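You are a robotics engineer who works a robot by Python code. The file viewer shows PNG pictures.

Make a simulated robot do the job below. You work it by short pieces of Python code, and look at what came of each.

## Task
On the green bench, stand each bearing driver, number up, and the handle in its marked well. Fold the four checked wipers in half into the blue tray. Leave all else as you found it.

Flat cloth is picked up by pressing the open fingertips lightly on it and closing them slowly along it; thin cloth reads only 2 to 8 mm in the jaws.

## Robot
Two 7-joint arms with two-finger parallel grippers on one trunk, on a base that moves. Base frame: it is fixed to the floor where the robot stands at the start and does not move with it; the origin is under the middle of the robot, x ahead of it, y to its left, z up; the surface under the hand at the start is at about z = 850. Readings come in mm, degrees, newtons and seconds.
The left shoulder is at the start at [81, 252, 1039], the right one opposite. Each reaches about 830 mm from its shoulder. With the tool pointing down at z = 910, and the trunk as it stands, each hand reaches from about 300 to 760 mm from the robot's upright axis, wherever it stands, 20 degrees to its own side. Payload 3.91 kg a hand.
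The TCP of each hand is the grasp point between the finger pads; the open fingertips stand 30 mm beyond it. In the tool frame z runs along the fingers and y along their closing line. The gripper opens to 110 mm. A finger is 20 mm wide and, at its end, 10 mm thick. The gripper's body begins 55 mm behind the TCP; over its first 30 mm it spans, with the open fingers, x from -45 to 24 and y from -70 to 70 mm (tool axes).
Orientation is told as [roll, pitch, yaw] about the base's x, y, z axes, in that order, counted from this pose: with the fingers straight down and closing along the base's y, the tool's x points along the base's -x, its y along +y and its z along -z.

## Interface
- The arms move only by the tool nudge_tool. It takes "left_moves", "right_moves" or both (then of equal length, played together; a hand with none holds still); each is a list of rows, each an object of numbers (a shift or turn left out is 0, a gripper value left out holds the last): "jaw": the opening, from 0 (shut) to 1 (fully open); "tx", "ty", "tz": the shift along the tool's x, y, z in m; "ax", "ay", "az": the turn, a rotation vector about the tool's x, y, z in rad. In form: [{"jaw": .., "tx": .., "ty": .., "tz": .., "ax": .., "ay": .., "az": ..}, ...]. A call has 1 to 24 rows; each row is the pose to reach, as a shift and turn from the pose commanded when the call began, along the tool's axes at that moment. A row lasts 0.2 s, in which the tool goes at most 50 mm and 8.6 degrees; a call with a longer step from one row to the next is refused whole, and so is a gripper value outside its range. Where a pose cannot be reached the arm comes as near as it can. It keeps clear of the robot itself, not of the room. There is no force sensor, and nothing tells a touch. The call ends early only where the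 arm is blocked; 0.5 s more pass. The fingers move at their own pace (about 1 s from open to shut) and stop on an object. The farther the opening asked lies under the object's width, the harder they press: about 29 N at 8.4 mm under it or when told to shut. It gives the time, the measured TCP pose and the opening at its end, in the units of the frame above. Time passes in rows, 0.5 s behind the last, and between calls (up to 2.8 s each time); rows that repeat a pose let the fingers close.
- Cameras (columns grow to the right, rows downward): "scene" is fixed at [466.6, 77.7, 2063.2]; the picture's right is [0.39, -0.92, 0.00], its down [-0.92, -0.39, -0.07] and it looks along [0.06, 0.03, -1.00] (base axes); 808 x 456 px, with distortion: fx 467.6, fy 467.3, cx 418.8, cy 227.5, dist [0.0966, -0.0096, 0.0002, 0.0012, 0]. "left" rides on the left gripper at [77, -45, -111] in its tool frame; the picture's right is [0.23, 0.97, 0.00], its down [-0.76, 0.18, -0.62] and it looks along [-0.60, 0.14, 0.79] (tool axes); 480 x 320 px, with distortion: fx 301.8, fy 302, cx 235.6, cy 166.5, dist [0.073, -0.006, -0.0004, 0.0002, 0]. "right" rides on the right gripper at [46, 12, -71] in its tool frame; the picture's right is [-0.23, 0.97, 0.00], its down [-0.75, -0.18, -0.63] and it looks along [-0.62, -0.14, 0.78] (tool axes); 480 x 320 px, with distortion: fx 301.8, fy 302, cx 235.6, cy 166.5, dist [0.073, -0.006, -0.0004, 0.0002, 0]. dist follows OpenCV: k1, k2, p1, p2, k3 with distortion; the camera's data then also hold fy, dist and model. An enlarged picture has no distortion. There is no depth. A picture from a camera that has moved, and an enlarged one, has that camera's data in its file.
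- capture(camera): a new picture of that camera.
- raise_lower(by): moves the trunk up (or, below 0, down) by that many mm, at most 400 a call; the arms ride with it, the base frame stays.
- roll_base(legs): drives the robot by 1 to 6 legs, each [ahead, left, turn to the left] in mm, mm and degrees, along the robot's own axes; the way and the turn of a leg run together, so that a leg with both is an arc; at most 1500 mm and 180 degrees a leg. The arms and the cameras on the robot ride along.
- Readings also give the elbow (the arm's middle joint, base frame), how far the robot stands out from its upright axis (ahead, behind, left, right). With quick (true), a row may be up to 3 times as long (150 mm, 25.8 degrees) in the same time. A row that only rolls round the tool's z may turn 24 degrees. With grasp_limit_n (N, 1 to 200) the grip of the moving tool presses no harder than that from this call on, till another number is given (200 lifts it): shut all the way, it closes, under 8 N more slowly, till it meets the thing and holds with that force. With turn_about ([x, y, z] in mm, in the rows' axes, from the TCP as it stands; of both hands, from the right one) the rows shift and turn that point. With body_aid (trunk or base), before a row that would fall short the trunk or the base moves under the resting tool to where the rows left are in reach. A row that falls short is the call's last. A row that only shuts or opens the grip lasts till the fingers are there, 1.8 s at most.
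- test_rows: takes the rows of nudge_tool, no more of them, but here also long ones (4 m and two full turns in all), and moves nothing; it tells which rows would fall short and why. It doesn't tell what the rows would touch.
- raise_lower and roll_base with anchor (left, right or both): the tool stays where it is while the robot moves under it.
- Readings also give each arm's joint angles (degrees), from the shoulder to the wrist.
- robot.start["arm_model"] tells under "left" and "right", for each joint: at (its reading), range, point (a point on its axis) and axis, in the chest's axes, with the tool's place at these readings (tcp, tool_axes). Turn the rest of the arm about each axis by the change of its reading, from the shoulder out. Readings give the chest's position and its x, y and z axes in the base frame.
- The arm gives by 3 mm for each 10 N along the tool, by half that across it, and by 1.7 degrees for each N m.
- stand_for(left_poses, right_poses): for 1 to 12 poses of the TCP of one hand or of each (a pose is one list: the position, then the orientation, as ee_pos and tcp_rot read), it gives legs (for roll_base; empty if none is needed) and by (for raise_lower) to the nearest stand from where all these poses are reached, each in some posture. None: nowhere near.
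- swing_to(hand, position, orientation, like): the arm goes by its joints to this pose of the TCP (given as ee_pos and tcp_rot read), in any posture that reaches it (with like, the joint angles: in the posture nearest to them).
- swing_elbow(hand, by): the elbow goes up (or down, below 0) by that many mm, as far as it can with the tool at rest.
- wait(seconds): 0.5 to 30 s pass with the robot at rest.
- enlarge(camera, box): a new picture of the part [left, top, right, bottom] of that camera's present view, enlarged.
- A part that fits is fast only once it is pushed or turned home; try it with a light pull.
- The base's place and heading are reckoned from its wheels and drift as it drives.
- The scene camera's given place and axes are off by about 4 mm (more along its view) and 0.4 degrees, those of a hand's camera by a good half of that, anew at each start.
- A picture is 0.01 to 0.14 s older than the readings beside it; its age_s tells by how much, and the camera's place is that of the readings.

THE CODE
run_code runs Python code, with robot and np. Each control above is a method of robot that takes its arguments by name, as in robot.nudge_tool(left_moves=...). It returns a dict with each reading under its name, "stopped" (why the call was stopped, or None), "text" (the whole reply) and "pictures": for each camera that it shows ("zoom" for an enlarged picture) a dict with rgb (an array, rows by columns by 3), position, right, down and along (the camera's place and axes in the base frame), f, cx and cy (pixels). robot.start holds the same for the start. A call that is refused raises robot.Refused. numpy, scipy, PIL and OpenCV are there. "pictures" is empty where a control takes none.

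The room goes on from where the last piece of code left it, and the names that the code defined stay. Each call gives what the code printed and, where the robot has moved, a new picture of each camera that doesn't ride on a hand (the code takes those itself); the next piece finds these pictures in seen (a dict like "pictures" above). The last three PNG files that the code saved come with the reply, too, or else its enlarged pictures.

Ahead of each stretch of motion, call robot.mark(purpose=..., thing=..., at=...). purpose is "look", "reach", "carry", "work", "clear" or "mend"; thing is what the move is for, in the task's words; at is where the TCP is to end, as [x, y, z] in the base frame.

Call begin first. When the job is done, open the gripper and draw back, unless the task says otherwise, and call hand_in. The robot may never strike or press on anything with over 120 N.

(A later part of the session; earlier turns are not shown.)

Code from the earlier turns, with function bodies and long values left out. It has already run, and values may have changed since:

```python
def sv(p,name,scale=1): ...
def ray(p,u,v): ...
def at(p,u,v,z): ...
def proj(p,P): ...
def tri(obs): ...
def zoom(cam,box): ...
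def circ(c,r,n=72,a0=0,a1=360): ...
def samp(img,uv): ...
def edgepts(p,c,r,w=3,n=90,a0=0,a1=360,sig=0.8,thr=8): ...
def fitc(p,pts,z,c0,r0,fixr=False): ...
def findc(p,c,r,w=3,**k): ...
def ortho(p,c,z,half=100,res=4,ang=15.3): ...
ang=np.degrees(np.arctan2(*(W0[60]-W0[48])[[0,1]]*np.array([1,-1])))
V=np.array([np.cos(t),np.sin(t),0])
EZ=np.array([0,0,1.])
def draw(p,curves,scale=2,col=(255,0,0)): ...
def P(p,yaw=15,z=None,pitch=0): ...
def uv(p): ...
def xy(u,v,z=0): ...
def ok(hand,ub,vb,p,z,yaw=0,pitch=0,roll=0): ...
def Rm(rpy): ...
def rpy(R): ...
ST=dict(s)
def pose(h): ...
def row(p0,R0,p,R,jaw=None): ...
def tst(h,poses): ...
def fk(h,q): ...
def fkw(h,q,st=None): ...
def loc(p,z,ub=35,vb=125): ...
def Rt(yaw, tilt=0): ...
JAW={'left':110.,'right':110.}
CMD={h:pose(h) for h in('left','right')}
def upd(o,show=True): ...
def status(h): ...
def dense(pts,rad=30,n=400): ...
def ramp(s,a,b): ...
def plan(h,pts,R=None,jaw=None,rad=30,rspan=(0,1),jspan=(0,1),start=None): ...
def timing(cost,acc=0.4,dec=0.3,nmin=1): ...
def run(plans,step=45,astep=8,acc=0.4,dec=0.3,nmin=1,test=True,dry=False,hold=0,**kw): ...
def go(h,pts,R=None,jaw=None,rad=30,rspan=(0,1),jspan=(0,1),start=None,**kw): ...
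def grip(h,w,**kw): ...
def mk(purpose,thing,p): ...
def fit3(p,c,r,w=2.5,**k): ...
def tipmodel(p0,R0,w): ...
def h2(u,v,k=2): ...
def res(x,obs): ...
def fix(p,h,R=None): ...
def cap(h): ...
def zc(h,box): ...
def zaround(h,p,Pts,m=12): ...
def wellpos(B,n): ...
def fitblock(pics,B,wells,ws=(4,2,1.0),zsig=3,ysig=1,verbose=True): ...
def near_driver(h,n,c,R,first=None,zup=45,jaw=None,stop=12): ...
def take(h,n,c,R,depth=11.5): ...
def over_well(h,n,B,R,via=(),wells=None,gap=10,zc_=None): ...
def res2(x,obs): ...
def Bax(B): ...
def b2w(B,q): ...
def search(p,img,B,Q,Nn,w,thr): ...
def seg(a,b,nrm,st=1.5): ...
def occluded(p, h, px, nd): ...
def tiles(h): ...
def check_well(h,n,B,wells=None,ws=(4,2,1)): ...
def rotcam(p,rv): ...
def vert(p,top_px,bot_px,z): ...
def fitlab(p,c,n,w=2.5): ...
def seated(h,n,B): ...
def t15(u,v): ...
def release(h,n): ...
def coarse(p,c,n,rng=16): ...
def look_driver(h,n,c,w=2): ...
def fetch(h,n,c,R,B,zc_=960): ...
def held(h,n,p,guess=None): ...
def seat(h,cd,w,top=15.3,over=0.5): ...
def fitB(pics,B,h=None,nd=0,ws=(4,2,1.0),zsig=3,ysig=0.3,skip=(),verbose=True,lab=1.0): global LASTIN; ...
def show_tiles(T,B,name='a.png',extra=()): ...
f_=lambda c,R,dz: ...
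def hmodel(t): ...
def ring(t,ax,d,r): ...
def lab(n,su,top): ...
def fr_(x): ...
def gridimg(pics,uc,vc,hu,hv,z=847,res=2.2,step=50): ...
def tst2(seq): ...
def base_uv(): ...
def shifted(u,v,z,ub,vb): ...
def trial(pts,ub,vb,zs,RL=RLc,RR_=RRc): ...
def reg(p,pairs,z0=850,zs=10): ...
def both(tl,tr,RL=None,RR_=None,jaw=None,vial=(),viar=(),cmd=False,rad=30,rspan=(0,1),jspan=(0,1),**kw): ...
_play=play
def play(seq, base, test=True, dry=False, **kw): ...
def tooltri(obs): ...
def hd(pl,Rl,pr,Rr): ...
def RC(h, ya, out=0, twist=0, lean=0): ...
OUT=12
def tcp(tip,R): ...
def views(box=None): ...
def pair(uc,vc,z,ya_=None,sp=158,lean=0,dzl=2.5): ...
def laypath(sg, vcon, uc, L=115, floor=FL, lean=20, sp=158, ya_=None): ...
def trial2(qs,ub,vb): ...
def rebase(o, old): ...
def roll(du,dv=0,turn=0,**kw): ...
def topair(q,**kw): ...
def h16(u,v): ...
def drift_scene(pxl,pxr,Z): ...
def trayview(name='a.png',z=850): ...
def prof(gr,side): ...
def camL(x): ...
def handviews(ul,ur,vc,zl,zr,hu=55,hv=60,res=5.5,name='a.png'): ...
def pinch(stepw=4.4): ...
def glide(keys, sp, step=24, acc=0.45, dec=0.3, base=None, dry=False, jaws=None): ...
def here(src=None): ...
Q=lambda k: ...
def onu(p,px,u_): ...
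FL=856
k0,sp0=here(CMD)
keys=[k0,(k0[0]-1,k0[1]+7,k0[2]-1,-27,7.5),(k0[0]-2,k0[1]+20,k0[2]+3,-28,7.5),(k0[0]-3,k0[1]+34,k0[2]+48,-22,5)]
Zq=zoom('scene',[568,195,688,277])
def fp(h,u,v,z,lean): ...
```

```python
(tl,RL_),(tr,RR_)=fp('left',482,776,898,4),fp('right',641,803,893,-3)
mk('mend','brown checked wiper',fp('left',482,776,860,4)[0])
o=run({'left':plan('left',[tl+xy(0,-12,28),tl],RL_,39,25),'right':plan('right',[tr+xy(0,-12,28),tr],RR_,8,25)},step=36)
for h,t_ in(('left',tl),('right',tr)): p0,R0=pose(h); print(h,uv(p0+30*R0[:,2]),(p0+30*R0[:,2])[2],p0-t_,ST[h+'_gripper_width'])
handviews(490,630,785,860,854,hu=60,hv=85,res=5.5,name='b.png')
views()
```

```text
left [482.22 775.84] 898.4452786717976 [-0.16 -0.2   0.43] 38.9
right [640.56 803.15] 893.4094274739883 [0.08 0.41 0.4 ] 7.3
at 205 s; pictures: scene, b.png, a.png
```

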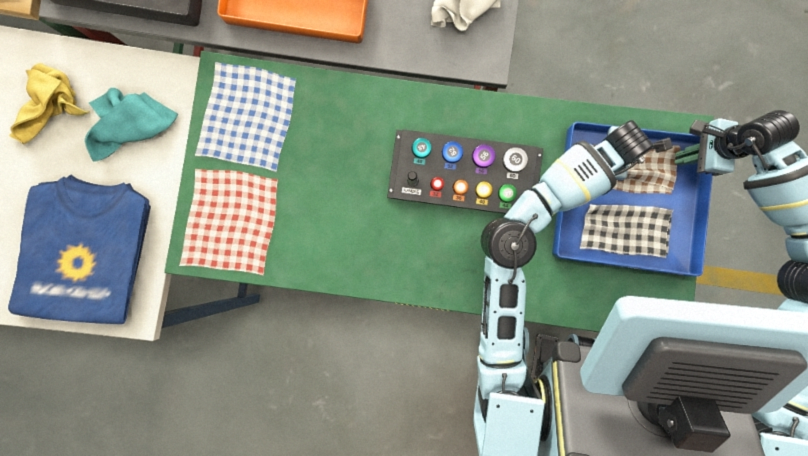

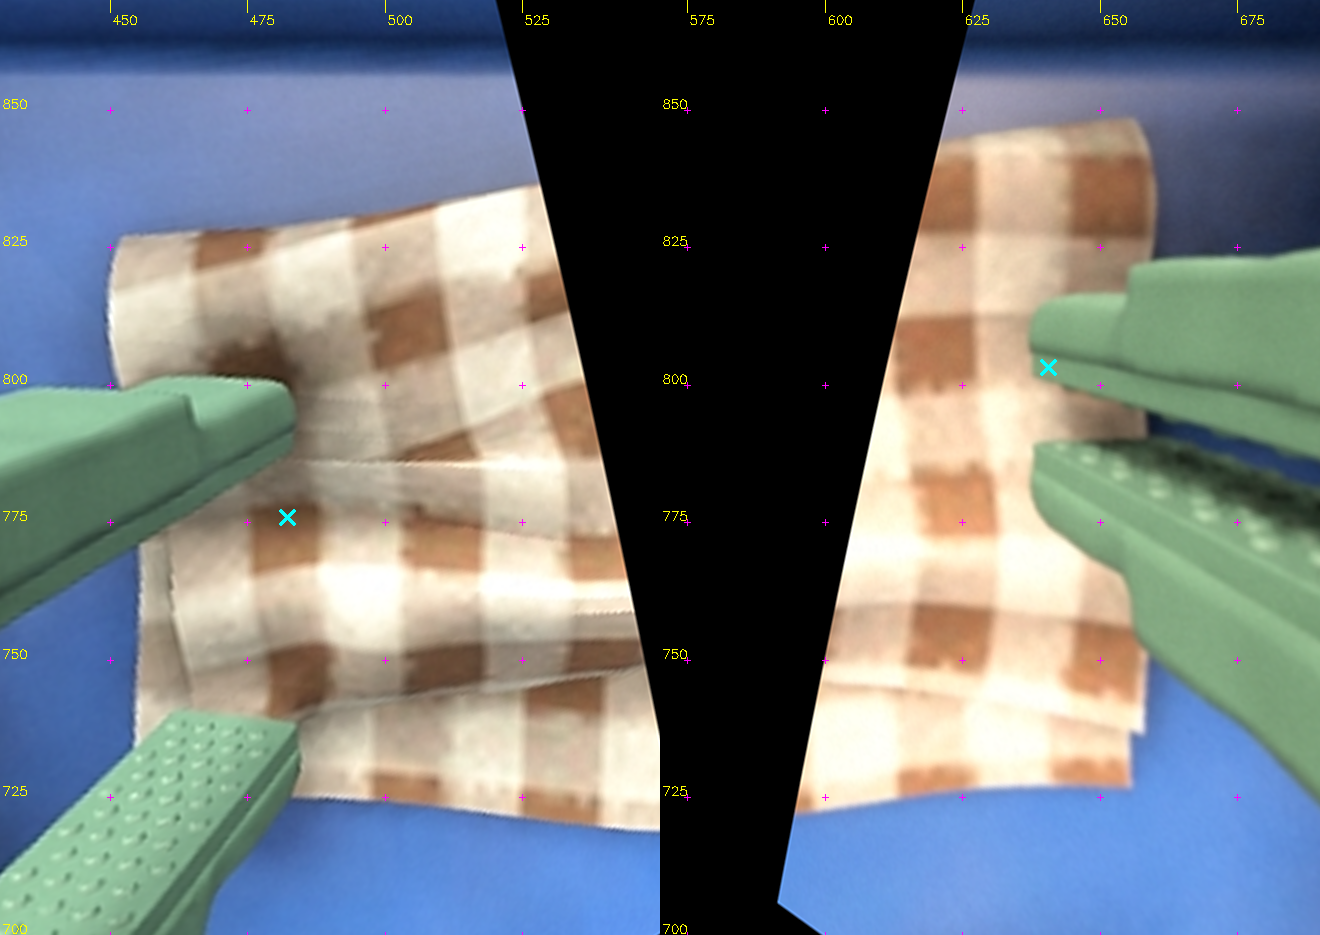

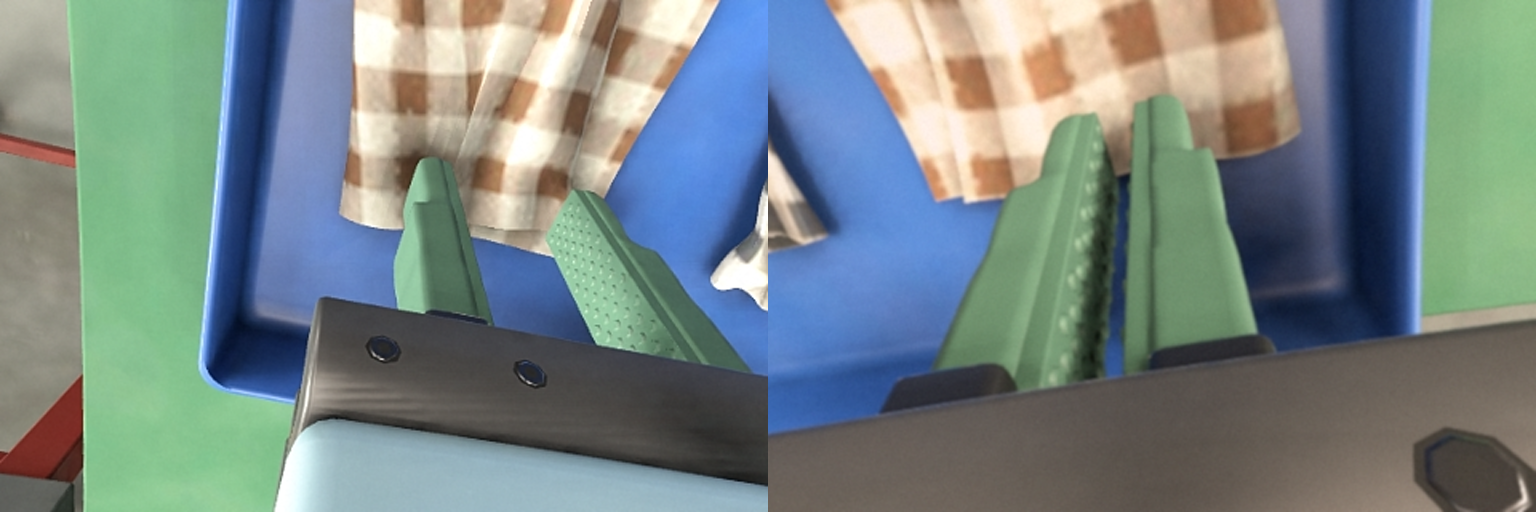

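```python
(tl,RL_),(tr,RR_)=fp('left',484,776,860.2,4),fp('right',641,803,851.2,-3)
both(tl,tr,RL_,RR_,step=20,dec=0.22)
for h in('left','right'): p0,R0=pose(h); print(h,'tip z',(p0+30*R0[:,2])[2])
handviews(490,630,785,858,852,hu=60,hv=85,res=5.5,name='b.png')
```

```text
left uv [477.8  773.44] z 891.5 err [-0.49 -0.17  2.03] [-4.2, 12.2, 104.3] w 38.6 q [130.5, 11.5, -96.4, 61.5, -76.4, 77.1, -42.5]
right uv [647.   804.47] z 882.9 err [-0.12  0.21  2.4 ] [-2.8, 11.6, -75.3] w 7.3 q [127.5, 16.3, -93.5, 49.4, -74.4, 86.6, -56.0]
left tip z 862.2562693507756
right tip z 853.5478268613722
at 206 s; pictures: scene, b.png
```

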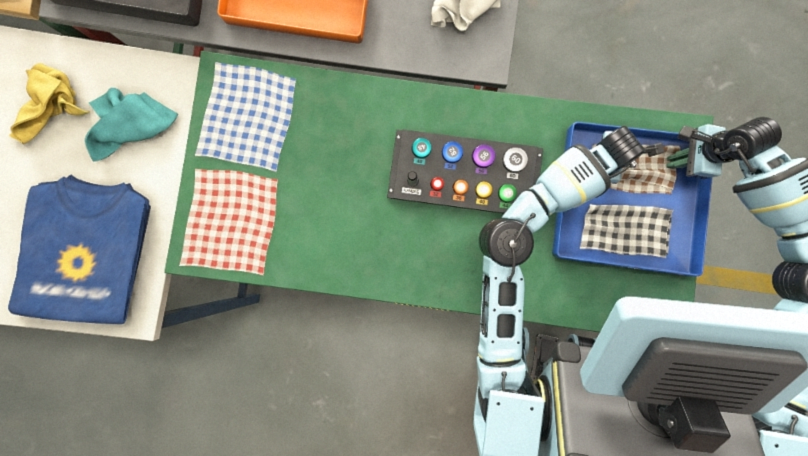

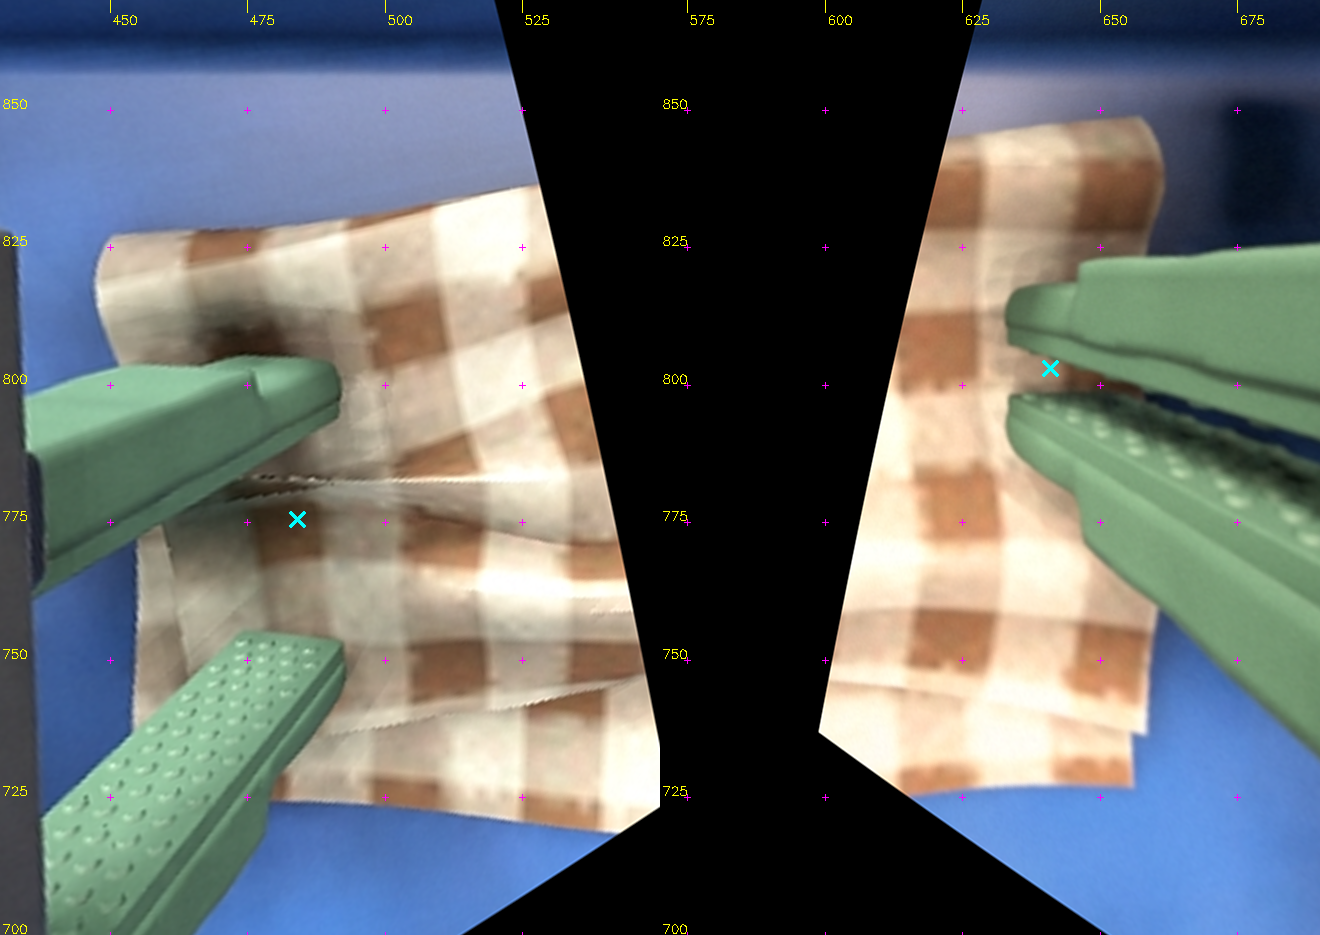

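```python
def spread(spec,n=8):
    seq={}
    for h,(w1,side) in spec.items():   # side: +1 the far finger moves, -1 the near one
        p0,R0=CMD[h]; y=R0[:,1]*np.sign(R0[:,1]@V); w0=JAW[h]
        seq[h]=[(p0+side*y*(w1-w0)/2*f,R0,w0+(w1-w0)*f) for f in np.arange(1,n+1)/n]
    _play(seq,{h:CMD[h] for h in seq})
    for h in seq: p0,R0=pose(h); print(h,'tip',uv(p0+30*R0[:,2]),(p0+30*R0[:,2])[2],'err',p0-CMD[h][0],'w',ST[h+'_gripper_width'])
mk('mend','brown checked wiper',CMD['left'][0]+xy(0,17,1))
spread({'left':(75,1),'right':(72,-1)})
handviews(490,630,785,858,852,hu=60,hv=85,res=5.5,name='b.png')
sv(zoom('scene',[600,135,690,205]),'c.png',1.3)
```

```text
left tip [484.56 792.89] 863.205512489989 err [-0.81 -0.89  1.77] w 74.9
right tip [640.38 770.97] 854.78350137127 err [-0.49  0.51  1.92] w 72.3
at 208 s; pictures: scene, b.png, c.png
```

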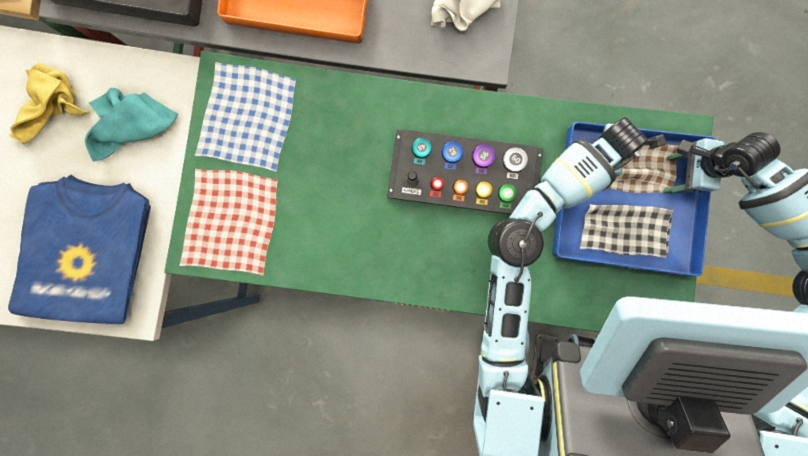

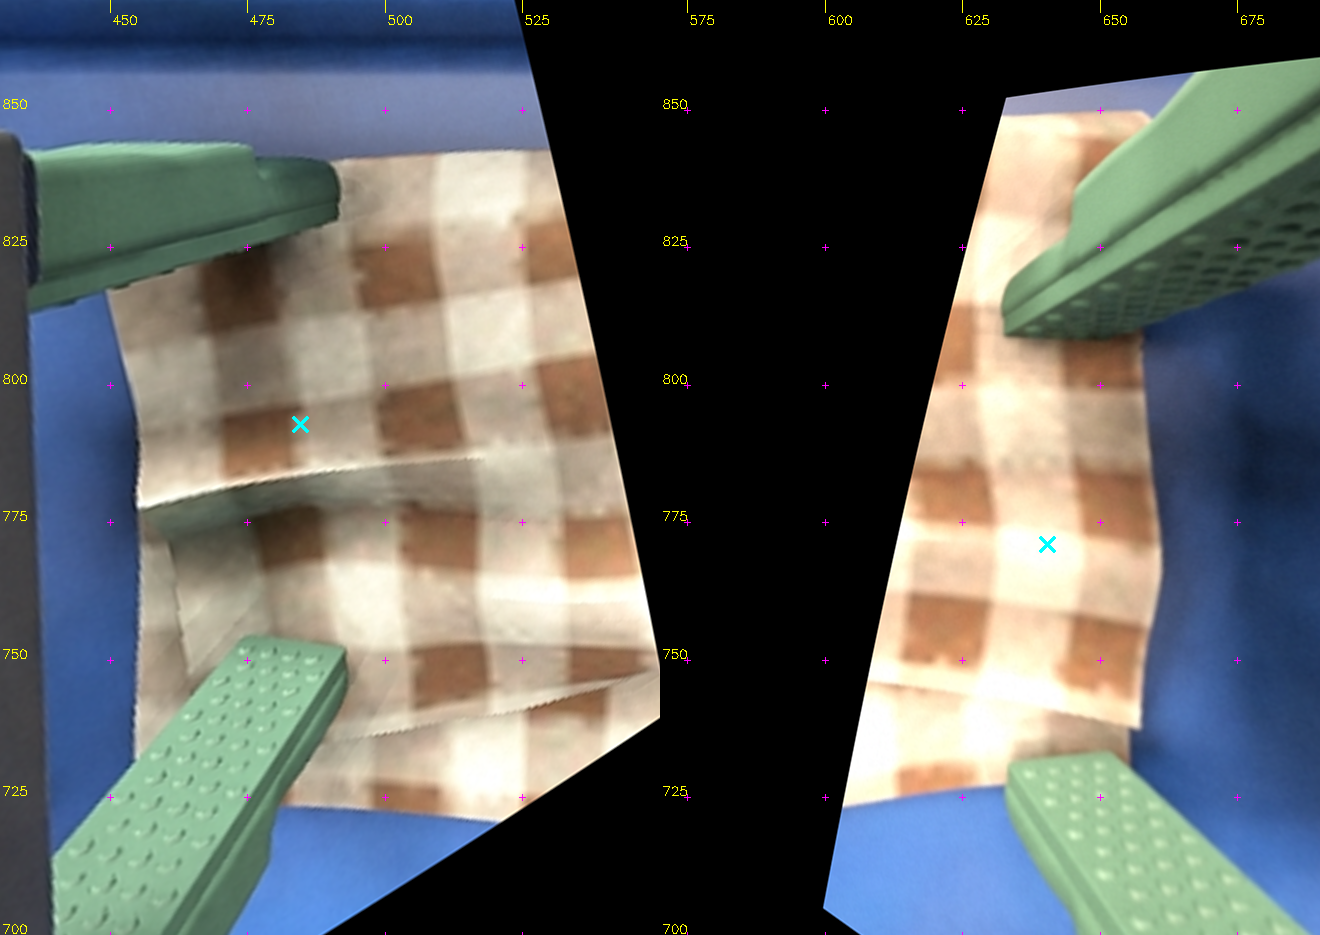

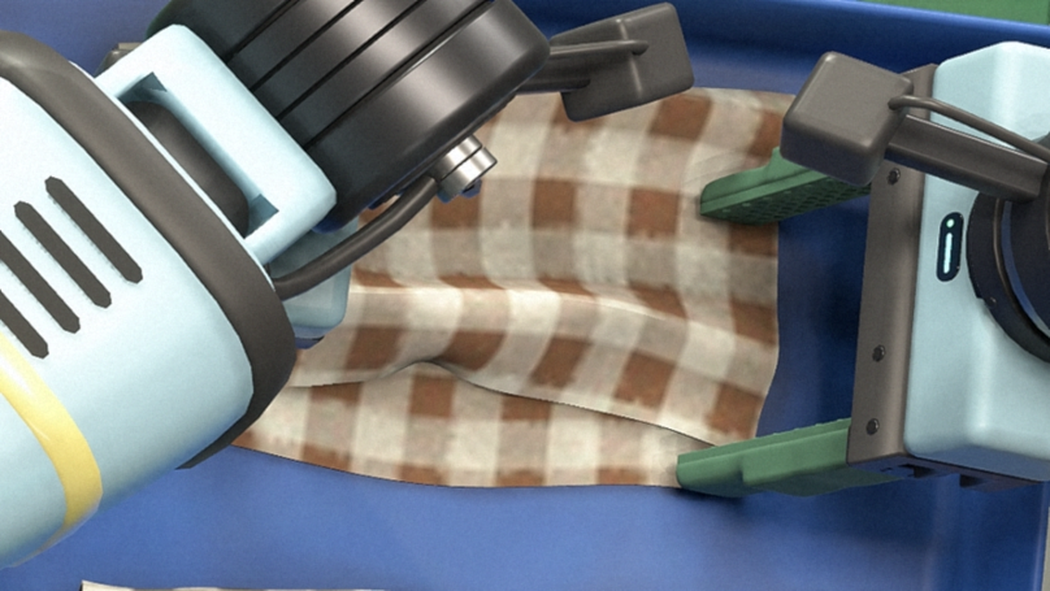

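```python
(tl,RL_),(tr,RR_)=fp('left',404,775,935,0),fp('right',565,785,851.0,-0.7)
pl,pr=CMD['left'][0],CMD['right'][0]
mk('mend','brown checked wiper',tr)
o=run({'left':plan('left',[pl+70*EZ,tl+8*EZ,tl],RL_,46,30,rspan=(0.2,0.8),jspan=(0.3,0.9)),
       'right':plan('right',[pr+48*EZ,tr+52*EZ,tr],RR_,40,28,rspan=(0.2,0.7),jspan=(0.25,0.6))},step=26,dec=0.2)
for h,t_ in(('left',tl),('right',tr)): p0,R0=pose(h); print(h,uv(p0+30*R0[:,2]),(p0+30*R0[:,2])[2],p0-t_,ST[h+'_gripper_width'],ST[h+'_tcp_rot'])
handviews(470,565,785,858,852,hu=60,hv=85,res=5.5,name='b.png')
sv(zoom('scene',[590,135,690,205]),'c.png',1.3)
```

```text
left [403.84 775.6 ] 932.600233289433 [ 0.32  0.46 -2.44] 45.9 [-0.3, 12.4, 105.3]
right [565.34 785.55] 852.9584323551786 [ 0.65 -0.18  1.96] 39.9 [-0.8, 12.0, -75.1]
at 211 s; pictures: scene, b.png, c.png
```

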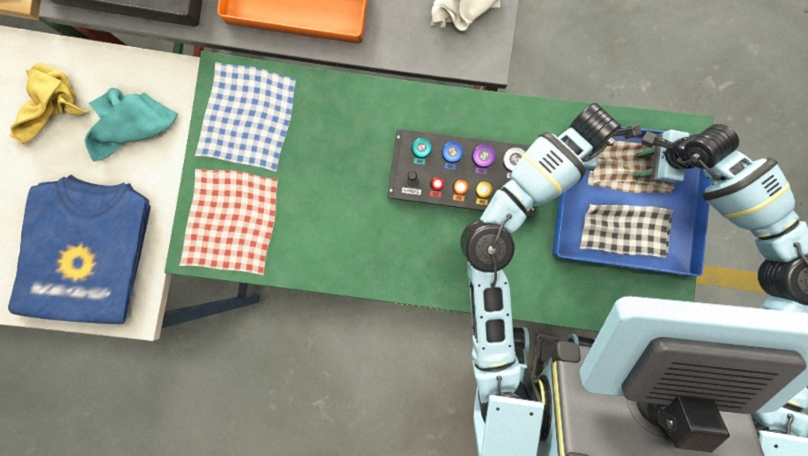

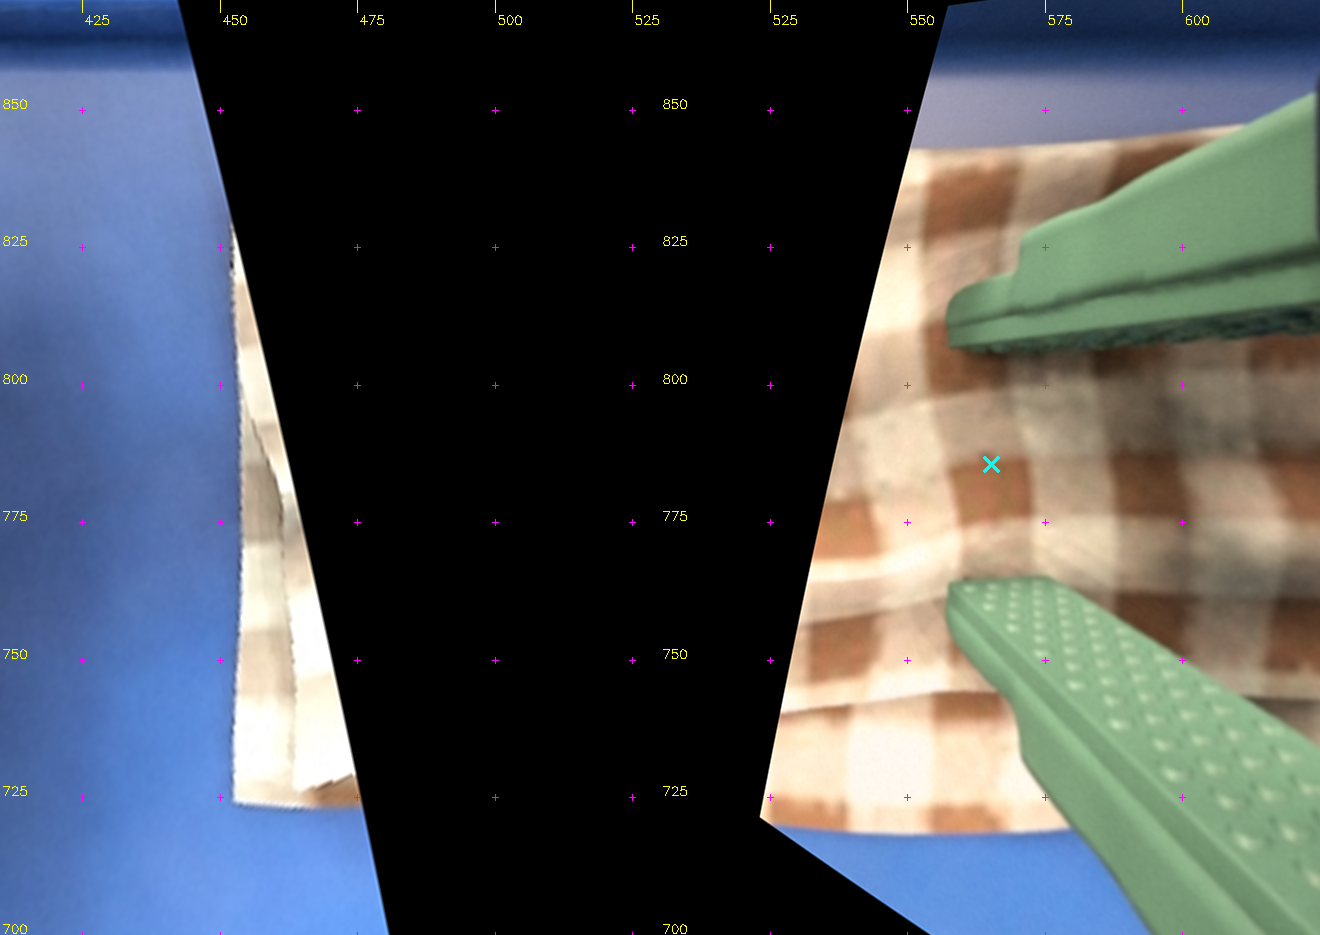

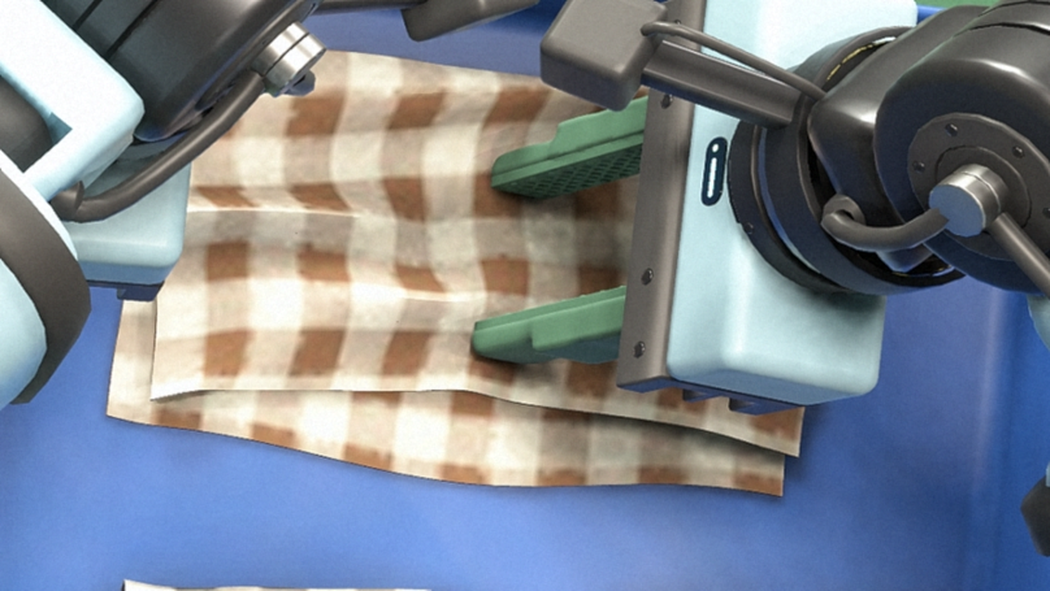

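```python
mk('mend','brown checked wiper',CMD['right'][0]+xy(0,-7,0))
spread({'right':(55,-1)},n=3)
handviews(470,565,785,858,852,hu=60,hv=85,res=5.5,name='b.png')
sv(zoom('scene',[590,135,690,205]),'c.png',1.3)
```

```text
right tip [565.35 778.8 ] 852.7361699333173 err [1.28 0.09 1.67] w 54.5
at 212 s; pictures: scene, b.png, c.png
```

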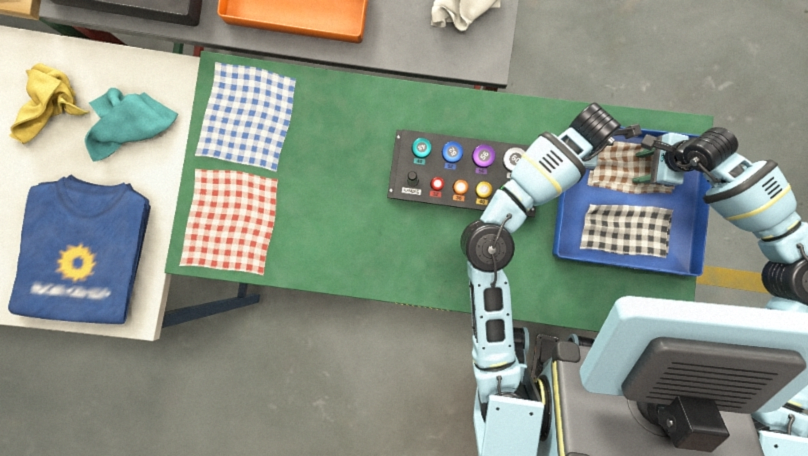

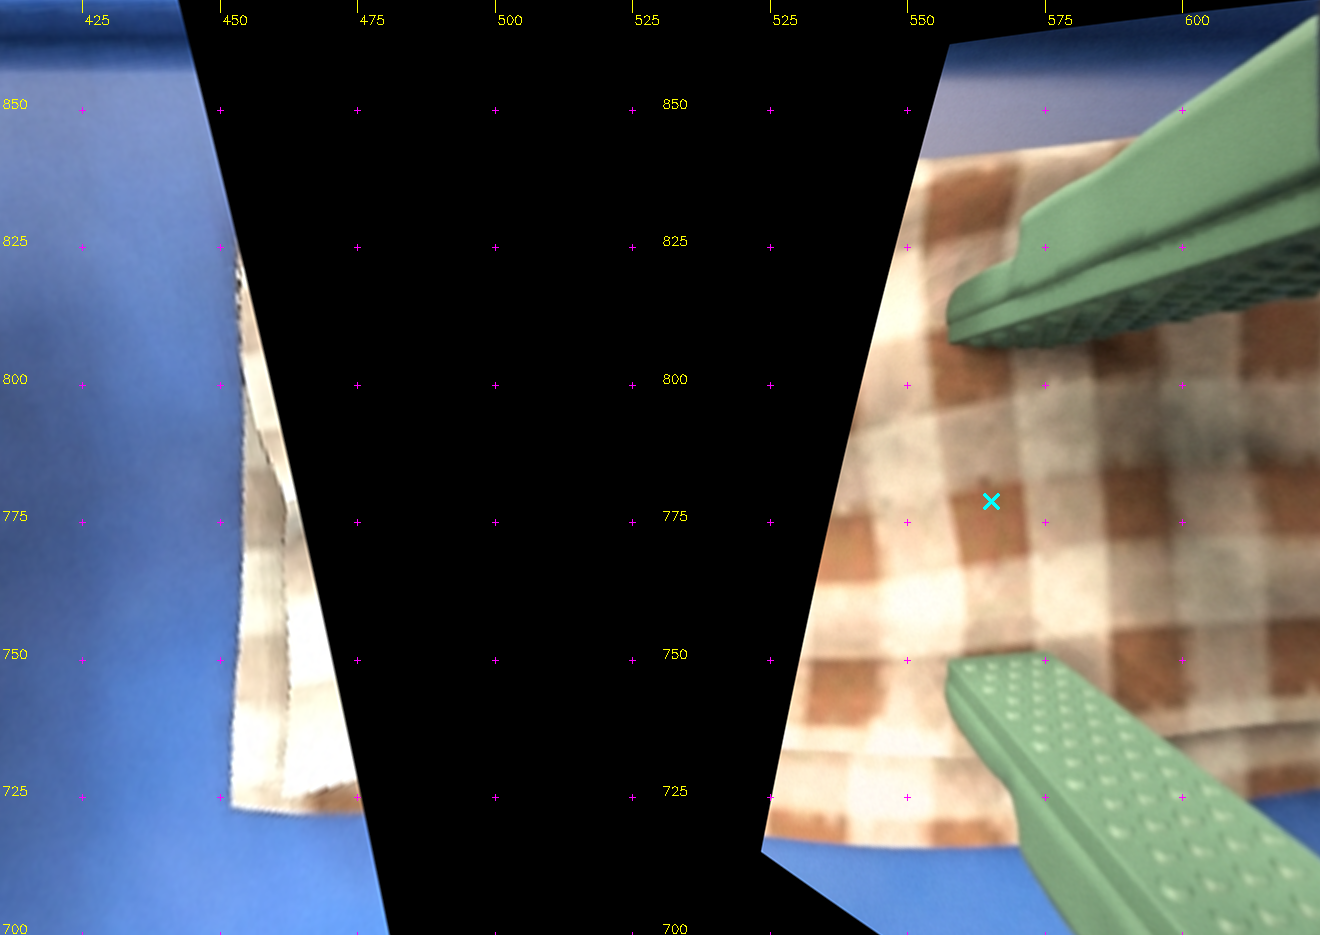

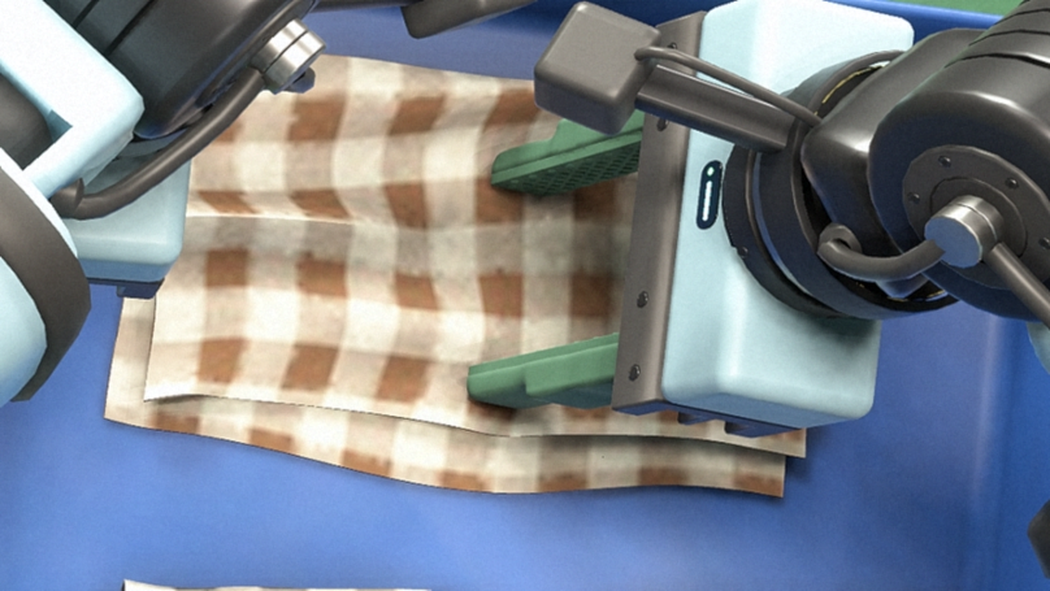

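```python
print({k:v for k,v in ST.items() if 'stand' in k or 'out' in k})
for ub,vb in ((-380,150),(-365,150)):
    print(ub,vb,trial2([pair(-445,775,948,ang-4),pair(-445,775,851,ang-4),pair(-445,775,930,ang-4),pair(-430,735,1008,ang-2),pair(ub+2,660,1044),pair(ub+35,vb+430,1048)],ub,vb))
Zk=zoom('scene',[175,50,305,180]); Zk2=zoom('scene',[170,160,290,280])
sv(np.hstack([gridimg([Zk],-448,780,130,145,z=848,res=3),gridimg([Zk2],-448,505,130,145,z=848,res=3)]),'a.png')
```

```text
{'stands out': [710.0, 320.0, 400.0, 360.0], "left joints allow a turn about the tool's z of": [120.0, -230.0], "right joints allow a turn about the tool's z of": [220.0, -120.0]}
-380 150 every row is in reach
-365 150 every row is in reach
at 212 s; pictures: scene, a.png
```

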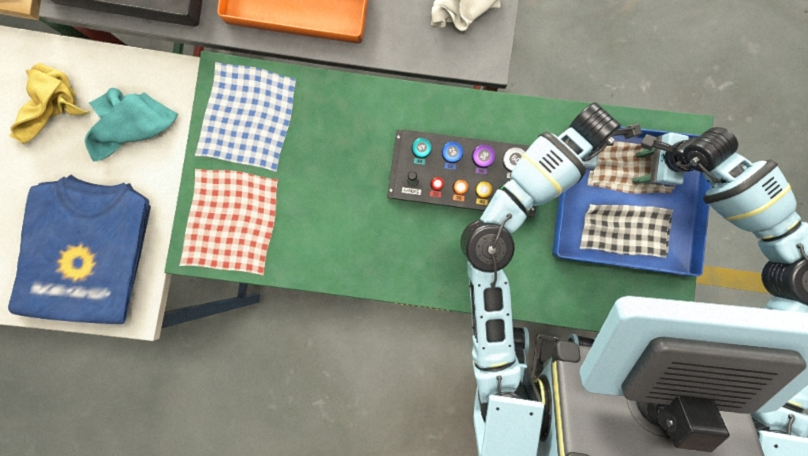

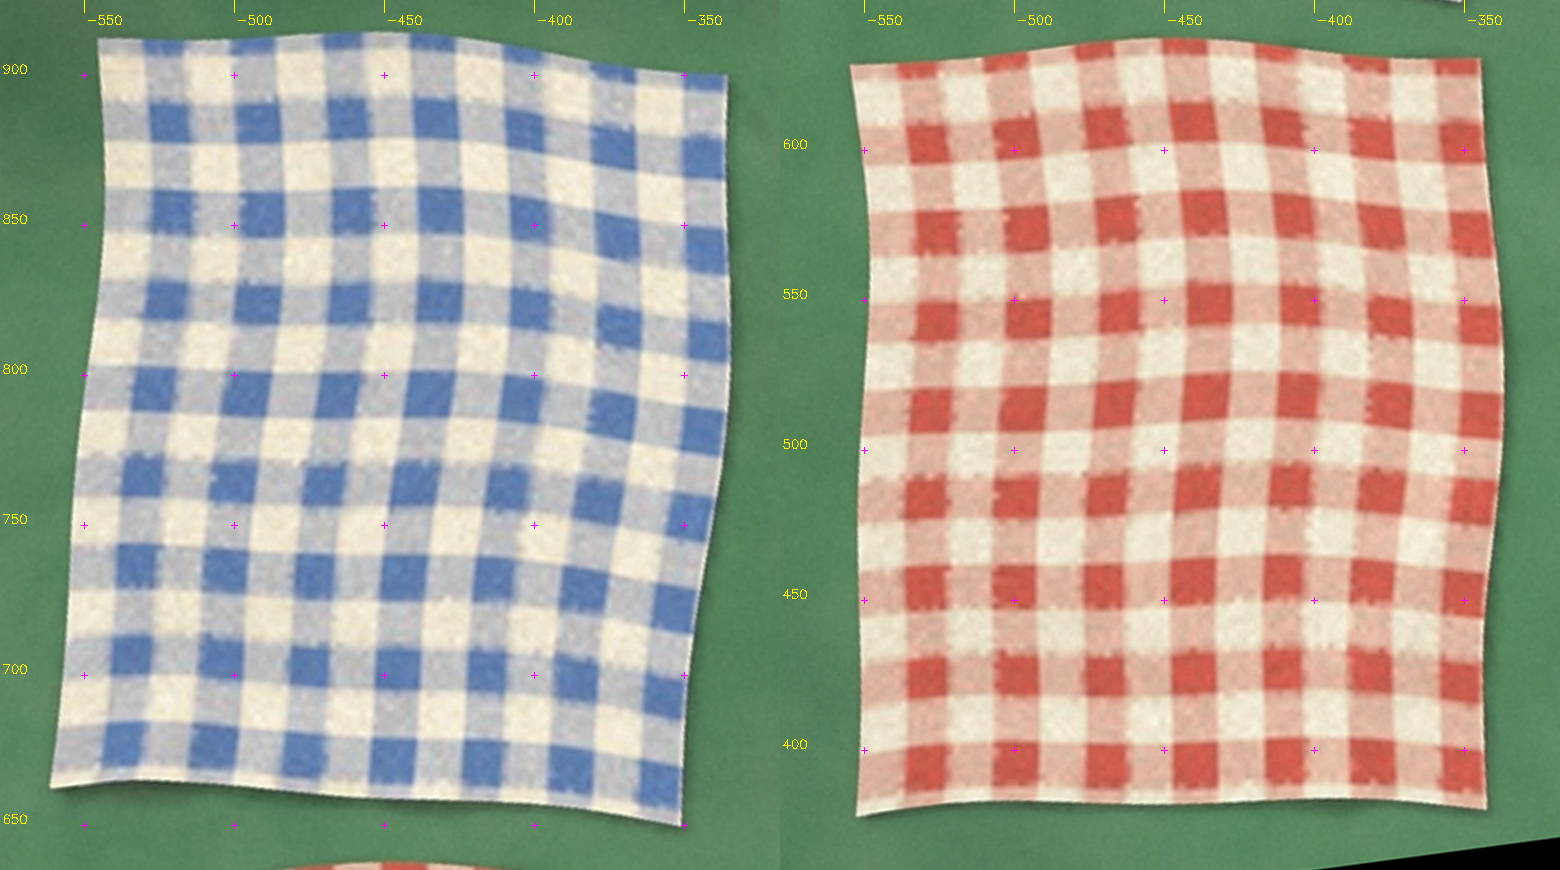

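```python
b=base_uv(); uc=b[0]-80; vc=b[1]+625
q=pair(uc,vc,948,ang-4,dzl=3.3)
mk('clear','brown checked wiper',q['right'][0])
pl,pr=CMD['left'][0],CMD['right'][0]
topair(q,jaw=46,vial=[pl+xy(-8,0,15)],viar=[pr+70*EZ],rad=45,jspan=(0.35,0.95),rspan=(0.2,1),step=40)
mk('reach','blue checked wiper',pair(-445,775,948,ang-4)['left'][0])
o=roll((-365-b[0])/1.005,(150-b[1]))
handviews(-505,-380,780,851,845,hu=75,hv=145,res=3.4,name='a.png')
trayview('b.png')
```

```text
left uv [355.93 762.06] z 980.8 err [ 1.08 -0.01  0.16] [0.1, 11.7, 101.0] w 45.9 q [138.2, 24.7, -93.6, 63.7, -69.5, 91.6, -54.9]
right uv [525.65 748.59] z 970.0 err [-0.53 -0.1  -4.04] [-0.4, 11.7, -78.8] w 46.2 q [137.1, 8.8, -92.6, 60.3, -71.3, 86.6, -33.1]
STOPPED stopped in leg 1: the robot was blocked (the scanner: something stands in the base's way); the commanded pose is now the measured one
base [-330.3   146.94] 17.2 took 11.8 tips [array([-507.54,  774.88]), array([-349.6 ,  764.93])] w 45.9 46.2
at 226 s; pictures: scene, a.png, b.png
```

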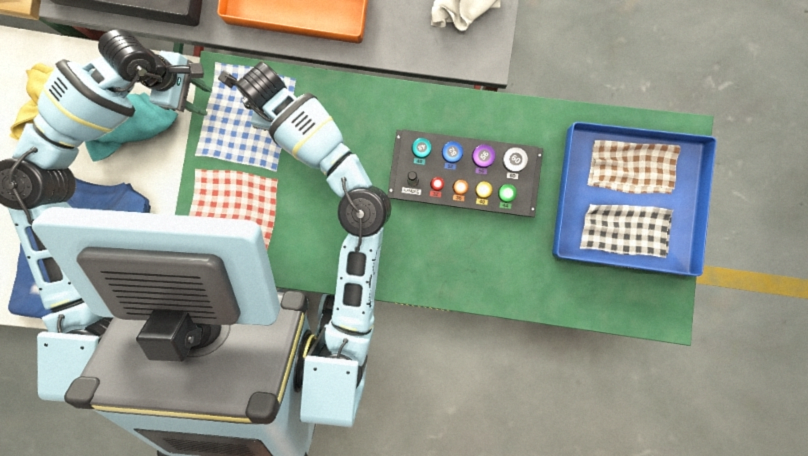

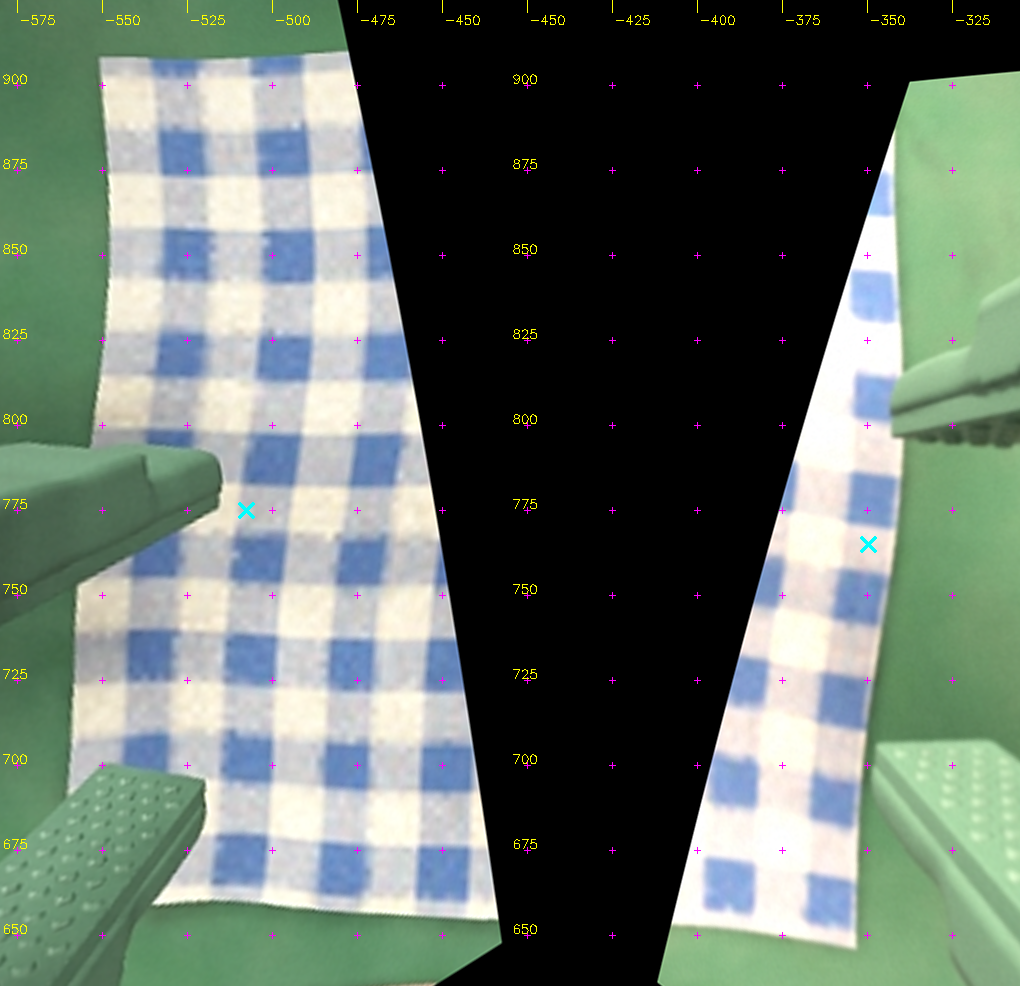

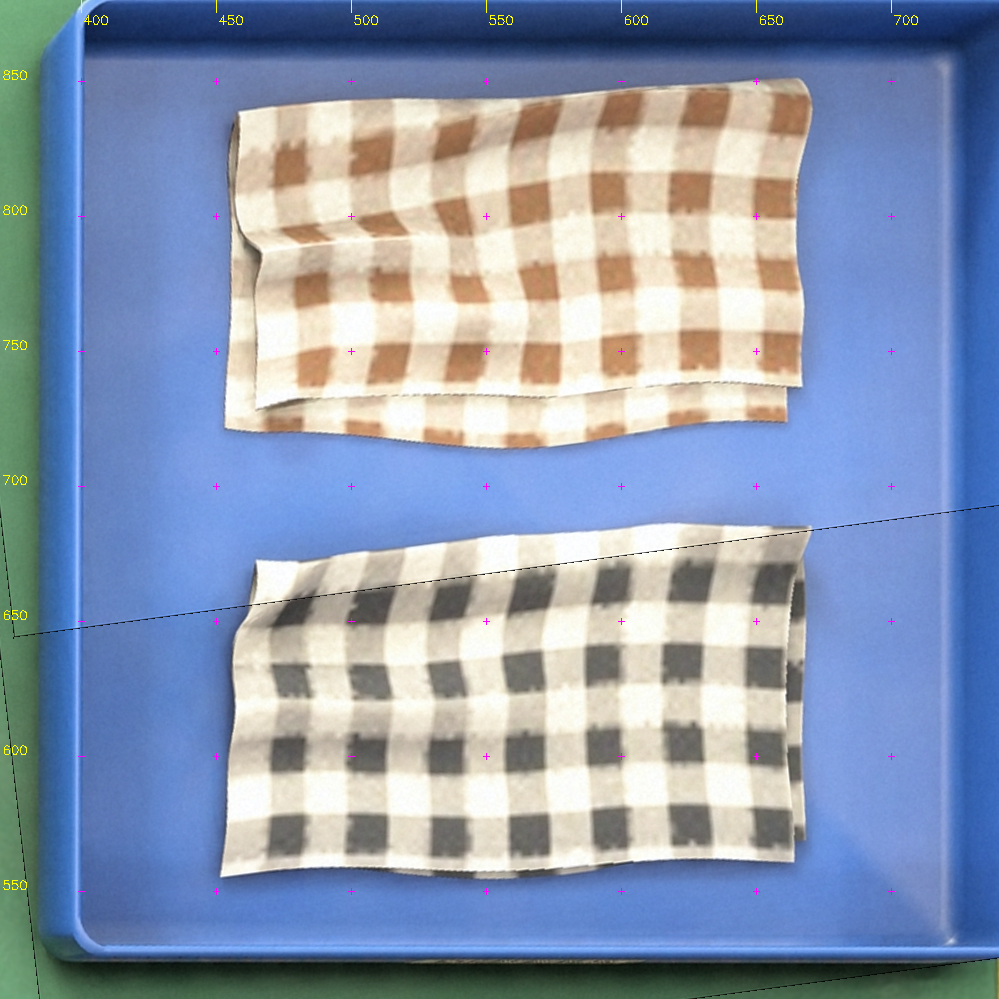

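```python
print(o['text'][:900])
b=base_uv()
qs=[pair(-448,772.7,900,ang-4),pair(-448,772.7,850,ang-4),pair(-448,769,930,ang-4),pair(-425,735,1008,ang-2),pair(b[0]-20,660,1044),pair(b[0]+35,b[1]+430,1048)]
print(trial2(qs,*b))
sv(zoom('scene',[0,200,400,456]),'a.png',1.3)
```

```text
t: 225.9
left_ee_pos: [613.0, 699.3, 980.8]
left_tcp_rot: [0.0, 11.8, 102.3]
left_gripper_width: 45.9
left_joint angles: [138.2, 24.8, -93.5, 63.8, -69.5, 91.5, -54.8]
left_elbow: [312.8, 824.0, 1117.0]
right_ee_pos: [647.7, 532.4, 969.6]
right_tcp_rot: [-0.4, 11.7, -77.7]
right_gripper_width: 46.2
right_joint angles: [137.1, 8.8, -92.6, 60.2, -71.3, 86.6, -33.2]
right_elbow: [520.8, 221.0, 1116.1]
trunk travel left (down, up): [-301.0, 213.0]
robot x, y, heading: [55.0, 357.3, 17.2]
stands out: [700.0, 320.0, 440.0, 340.0]
chest position: [113.7, 380.5, 1050.7]
chest axes: [[0.7957, 0.2476, -0.5527], [-0.2971, 0.9548, 0.0], [0.5277, 0.1642, 0.8334]]
stopped in leg 1: the robot was blocked (the scanner: something stands in the base's way); the commanded pose is now the measured one
every row is in reach
at 226 s; pictures: scene, a.png
```

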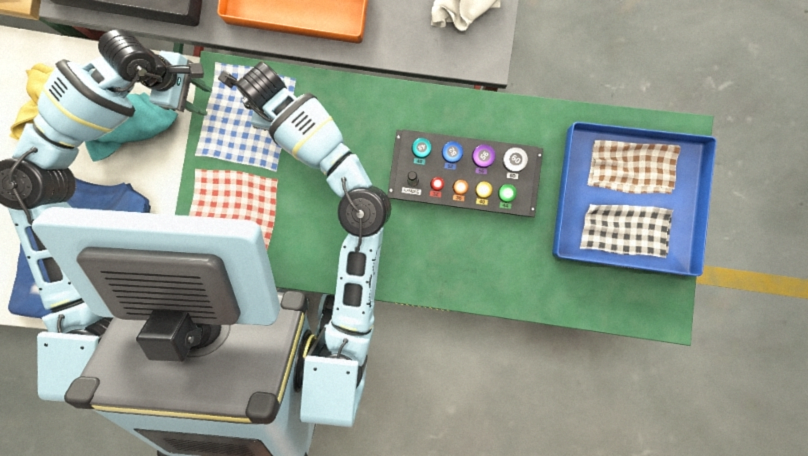

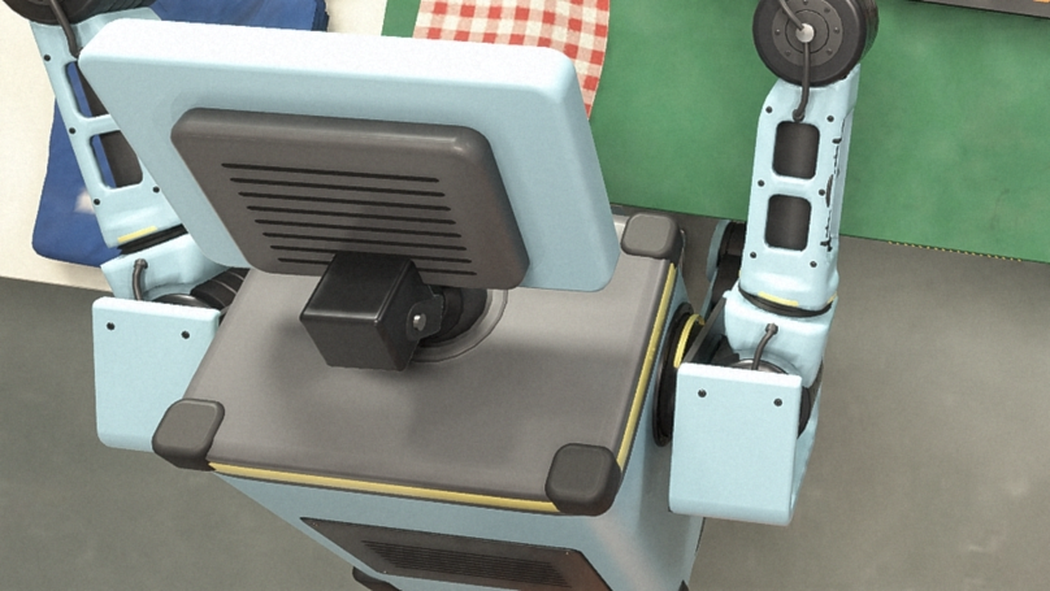

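```python
ya=ang-3.8
RLp=RC('left',ya,OUT); RRp=RC('right',ya,OUT)
tl=tcp(xy(-527.3,778,853.2),RLp); tr=tcp(xy(-369.3,767.5,846.6),RRp)
mk('reach','blue checked wiper',tl)
both(tl,tr,RLp,RRp,vial=[tl+25*EZ],viar=[tr+25*EZ],rad=15,step=36,dec=0.2)
for h in('left','right'): p0,R0=pose(h); print(h,'tip z',(p0+30*R0[:,2])[2])
handviews(-527,-369,773,851,846,hu=50,hv=60,res=6,name='a.png')
```

```text
left uv [-533.38  778.18] z 885.3 err [-0.19 -0.2   2.76] [-0.2, 11.9, 101.2] w 45.9 q [129.5, 28.6, -95.2, 67.9, -74.3, 83.1, -57.6]
right uv [-362.83  766.98] z 878.1 err [-0.04 -0.26  2.16] [-0.1, 12.2, -78.6] w 45.9 q [129.0, 7.3, -95.6, 61.5, -76.5, 77.8, -31.0]
left tip z 855.9449092892944
right tip z 848.777567832092
at 228 s; pictures: scene, a.png
```

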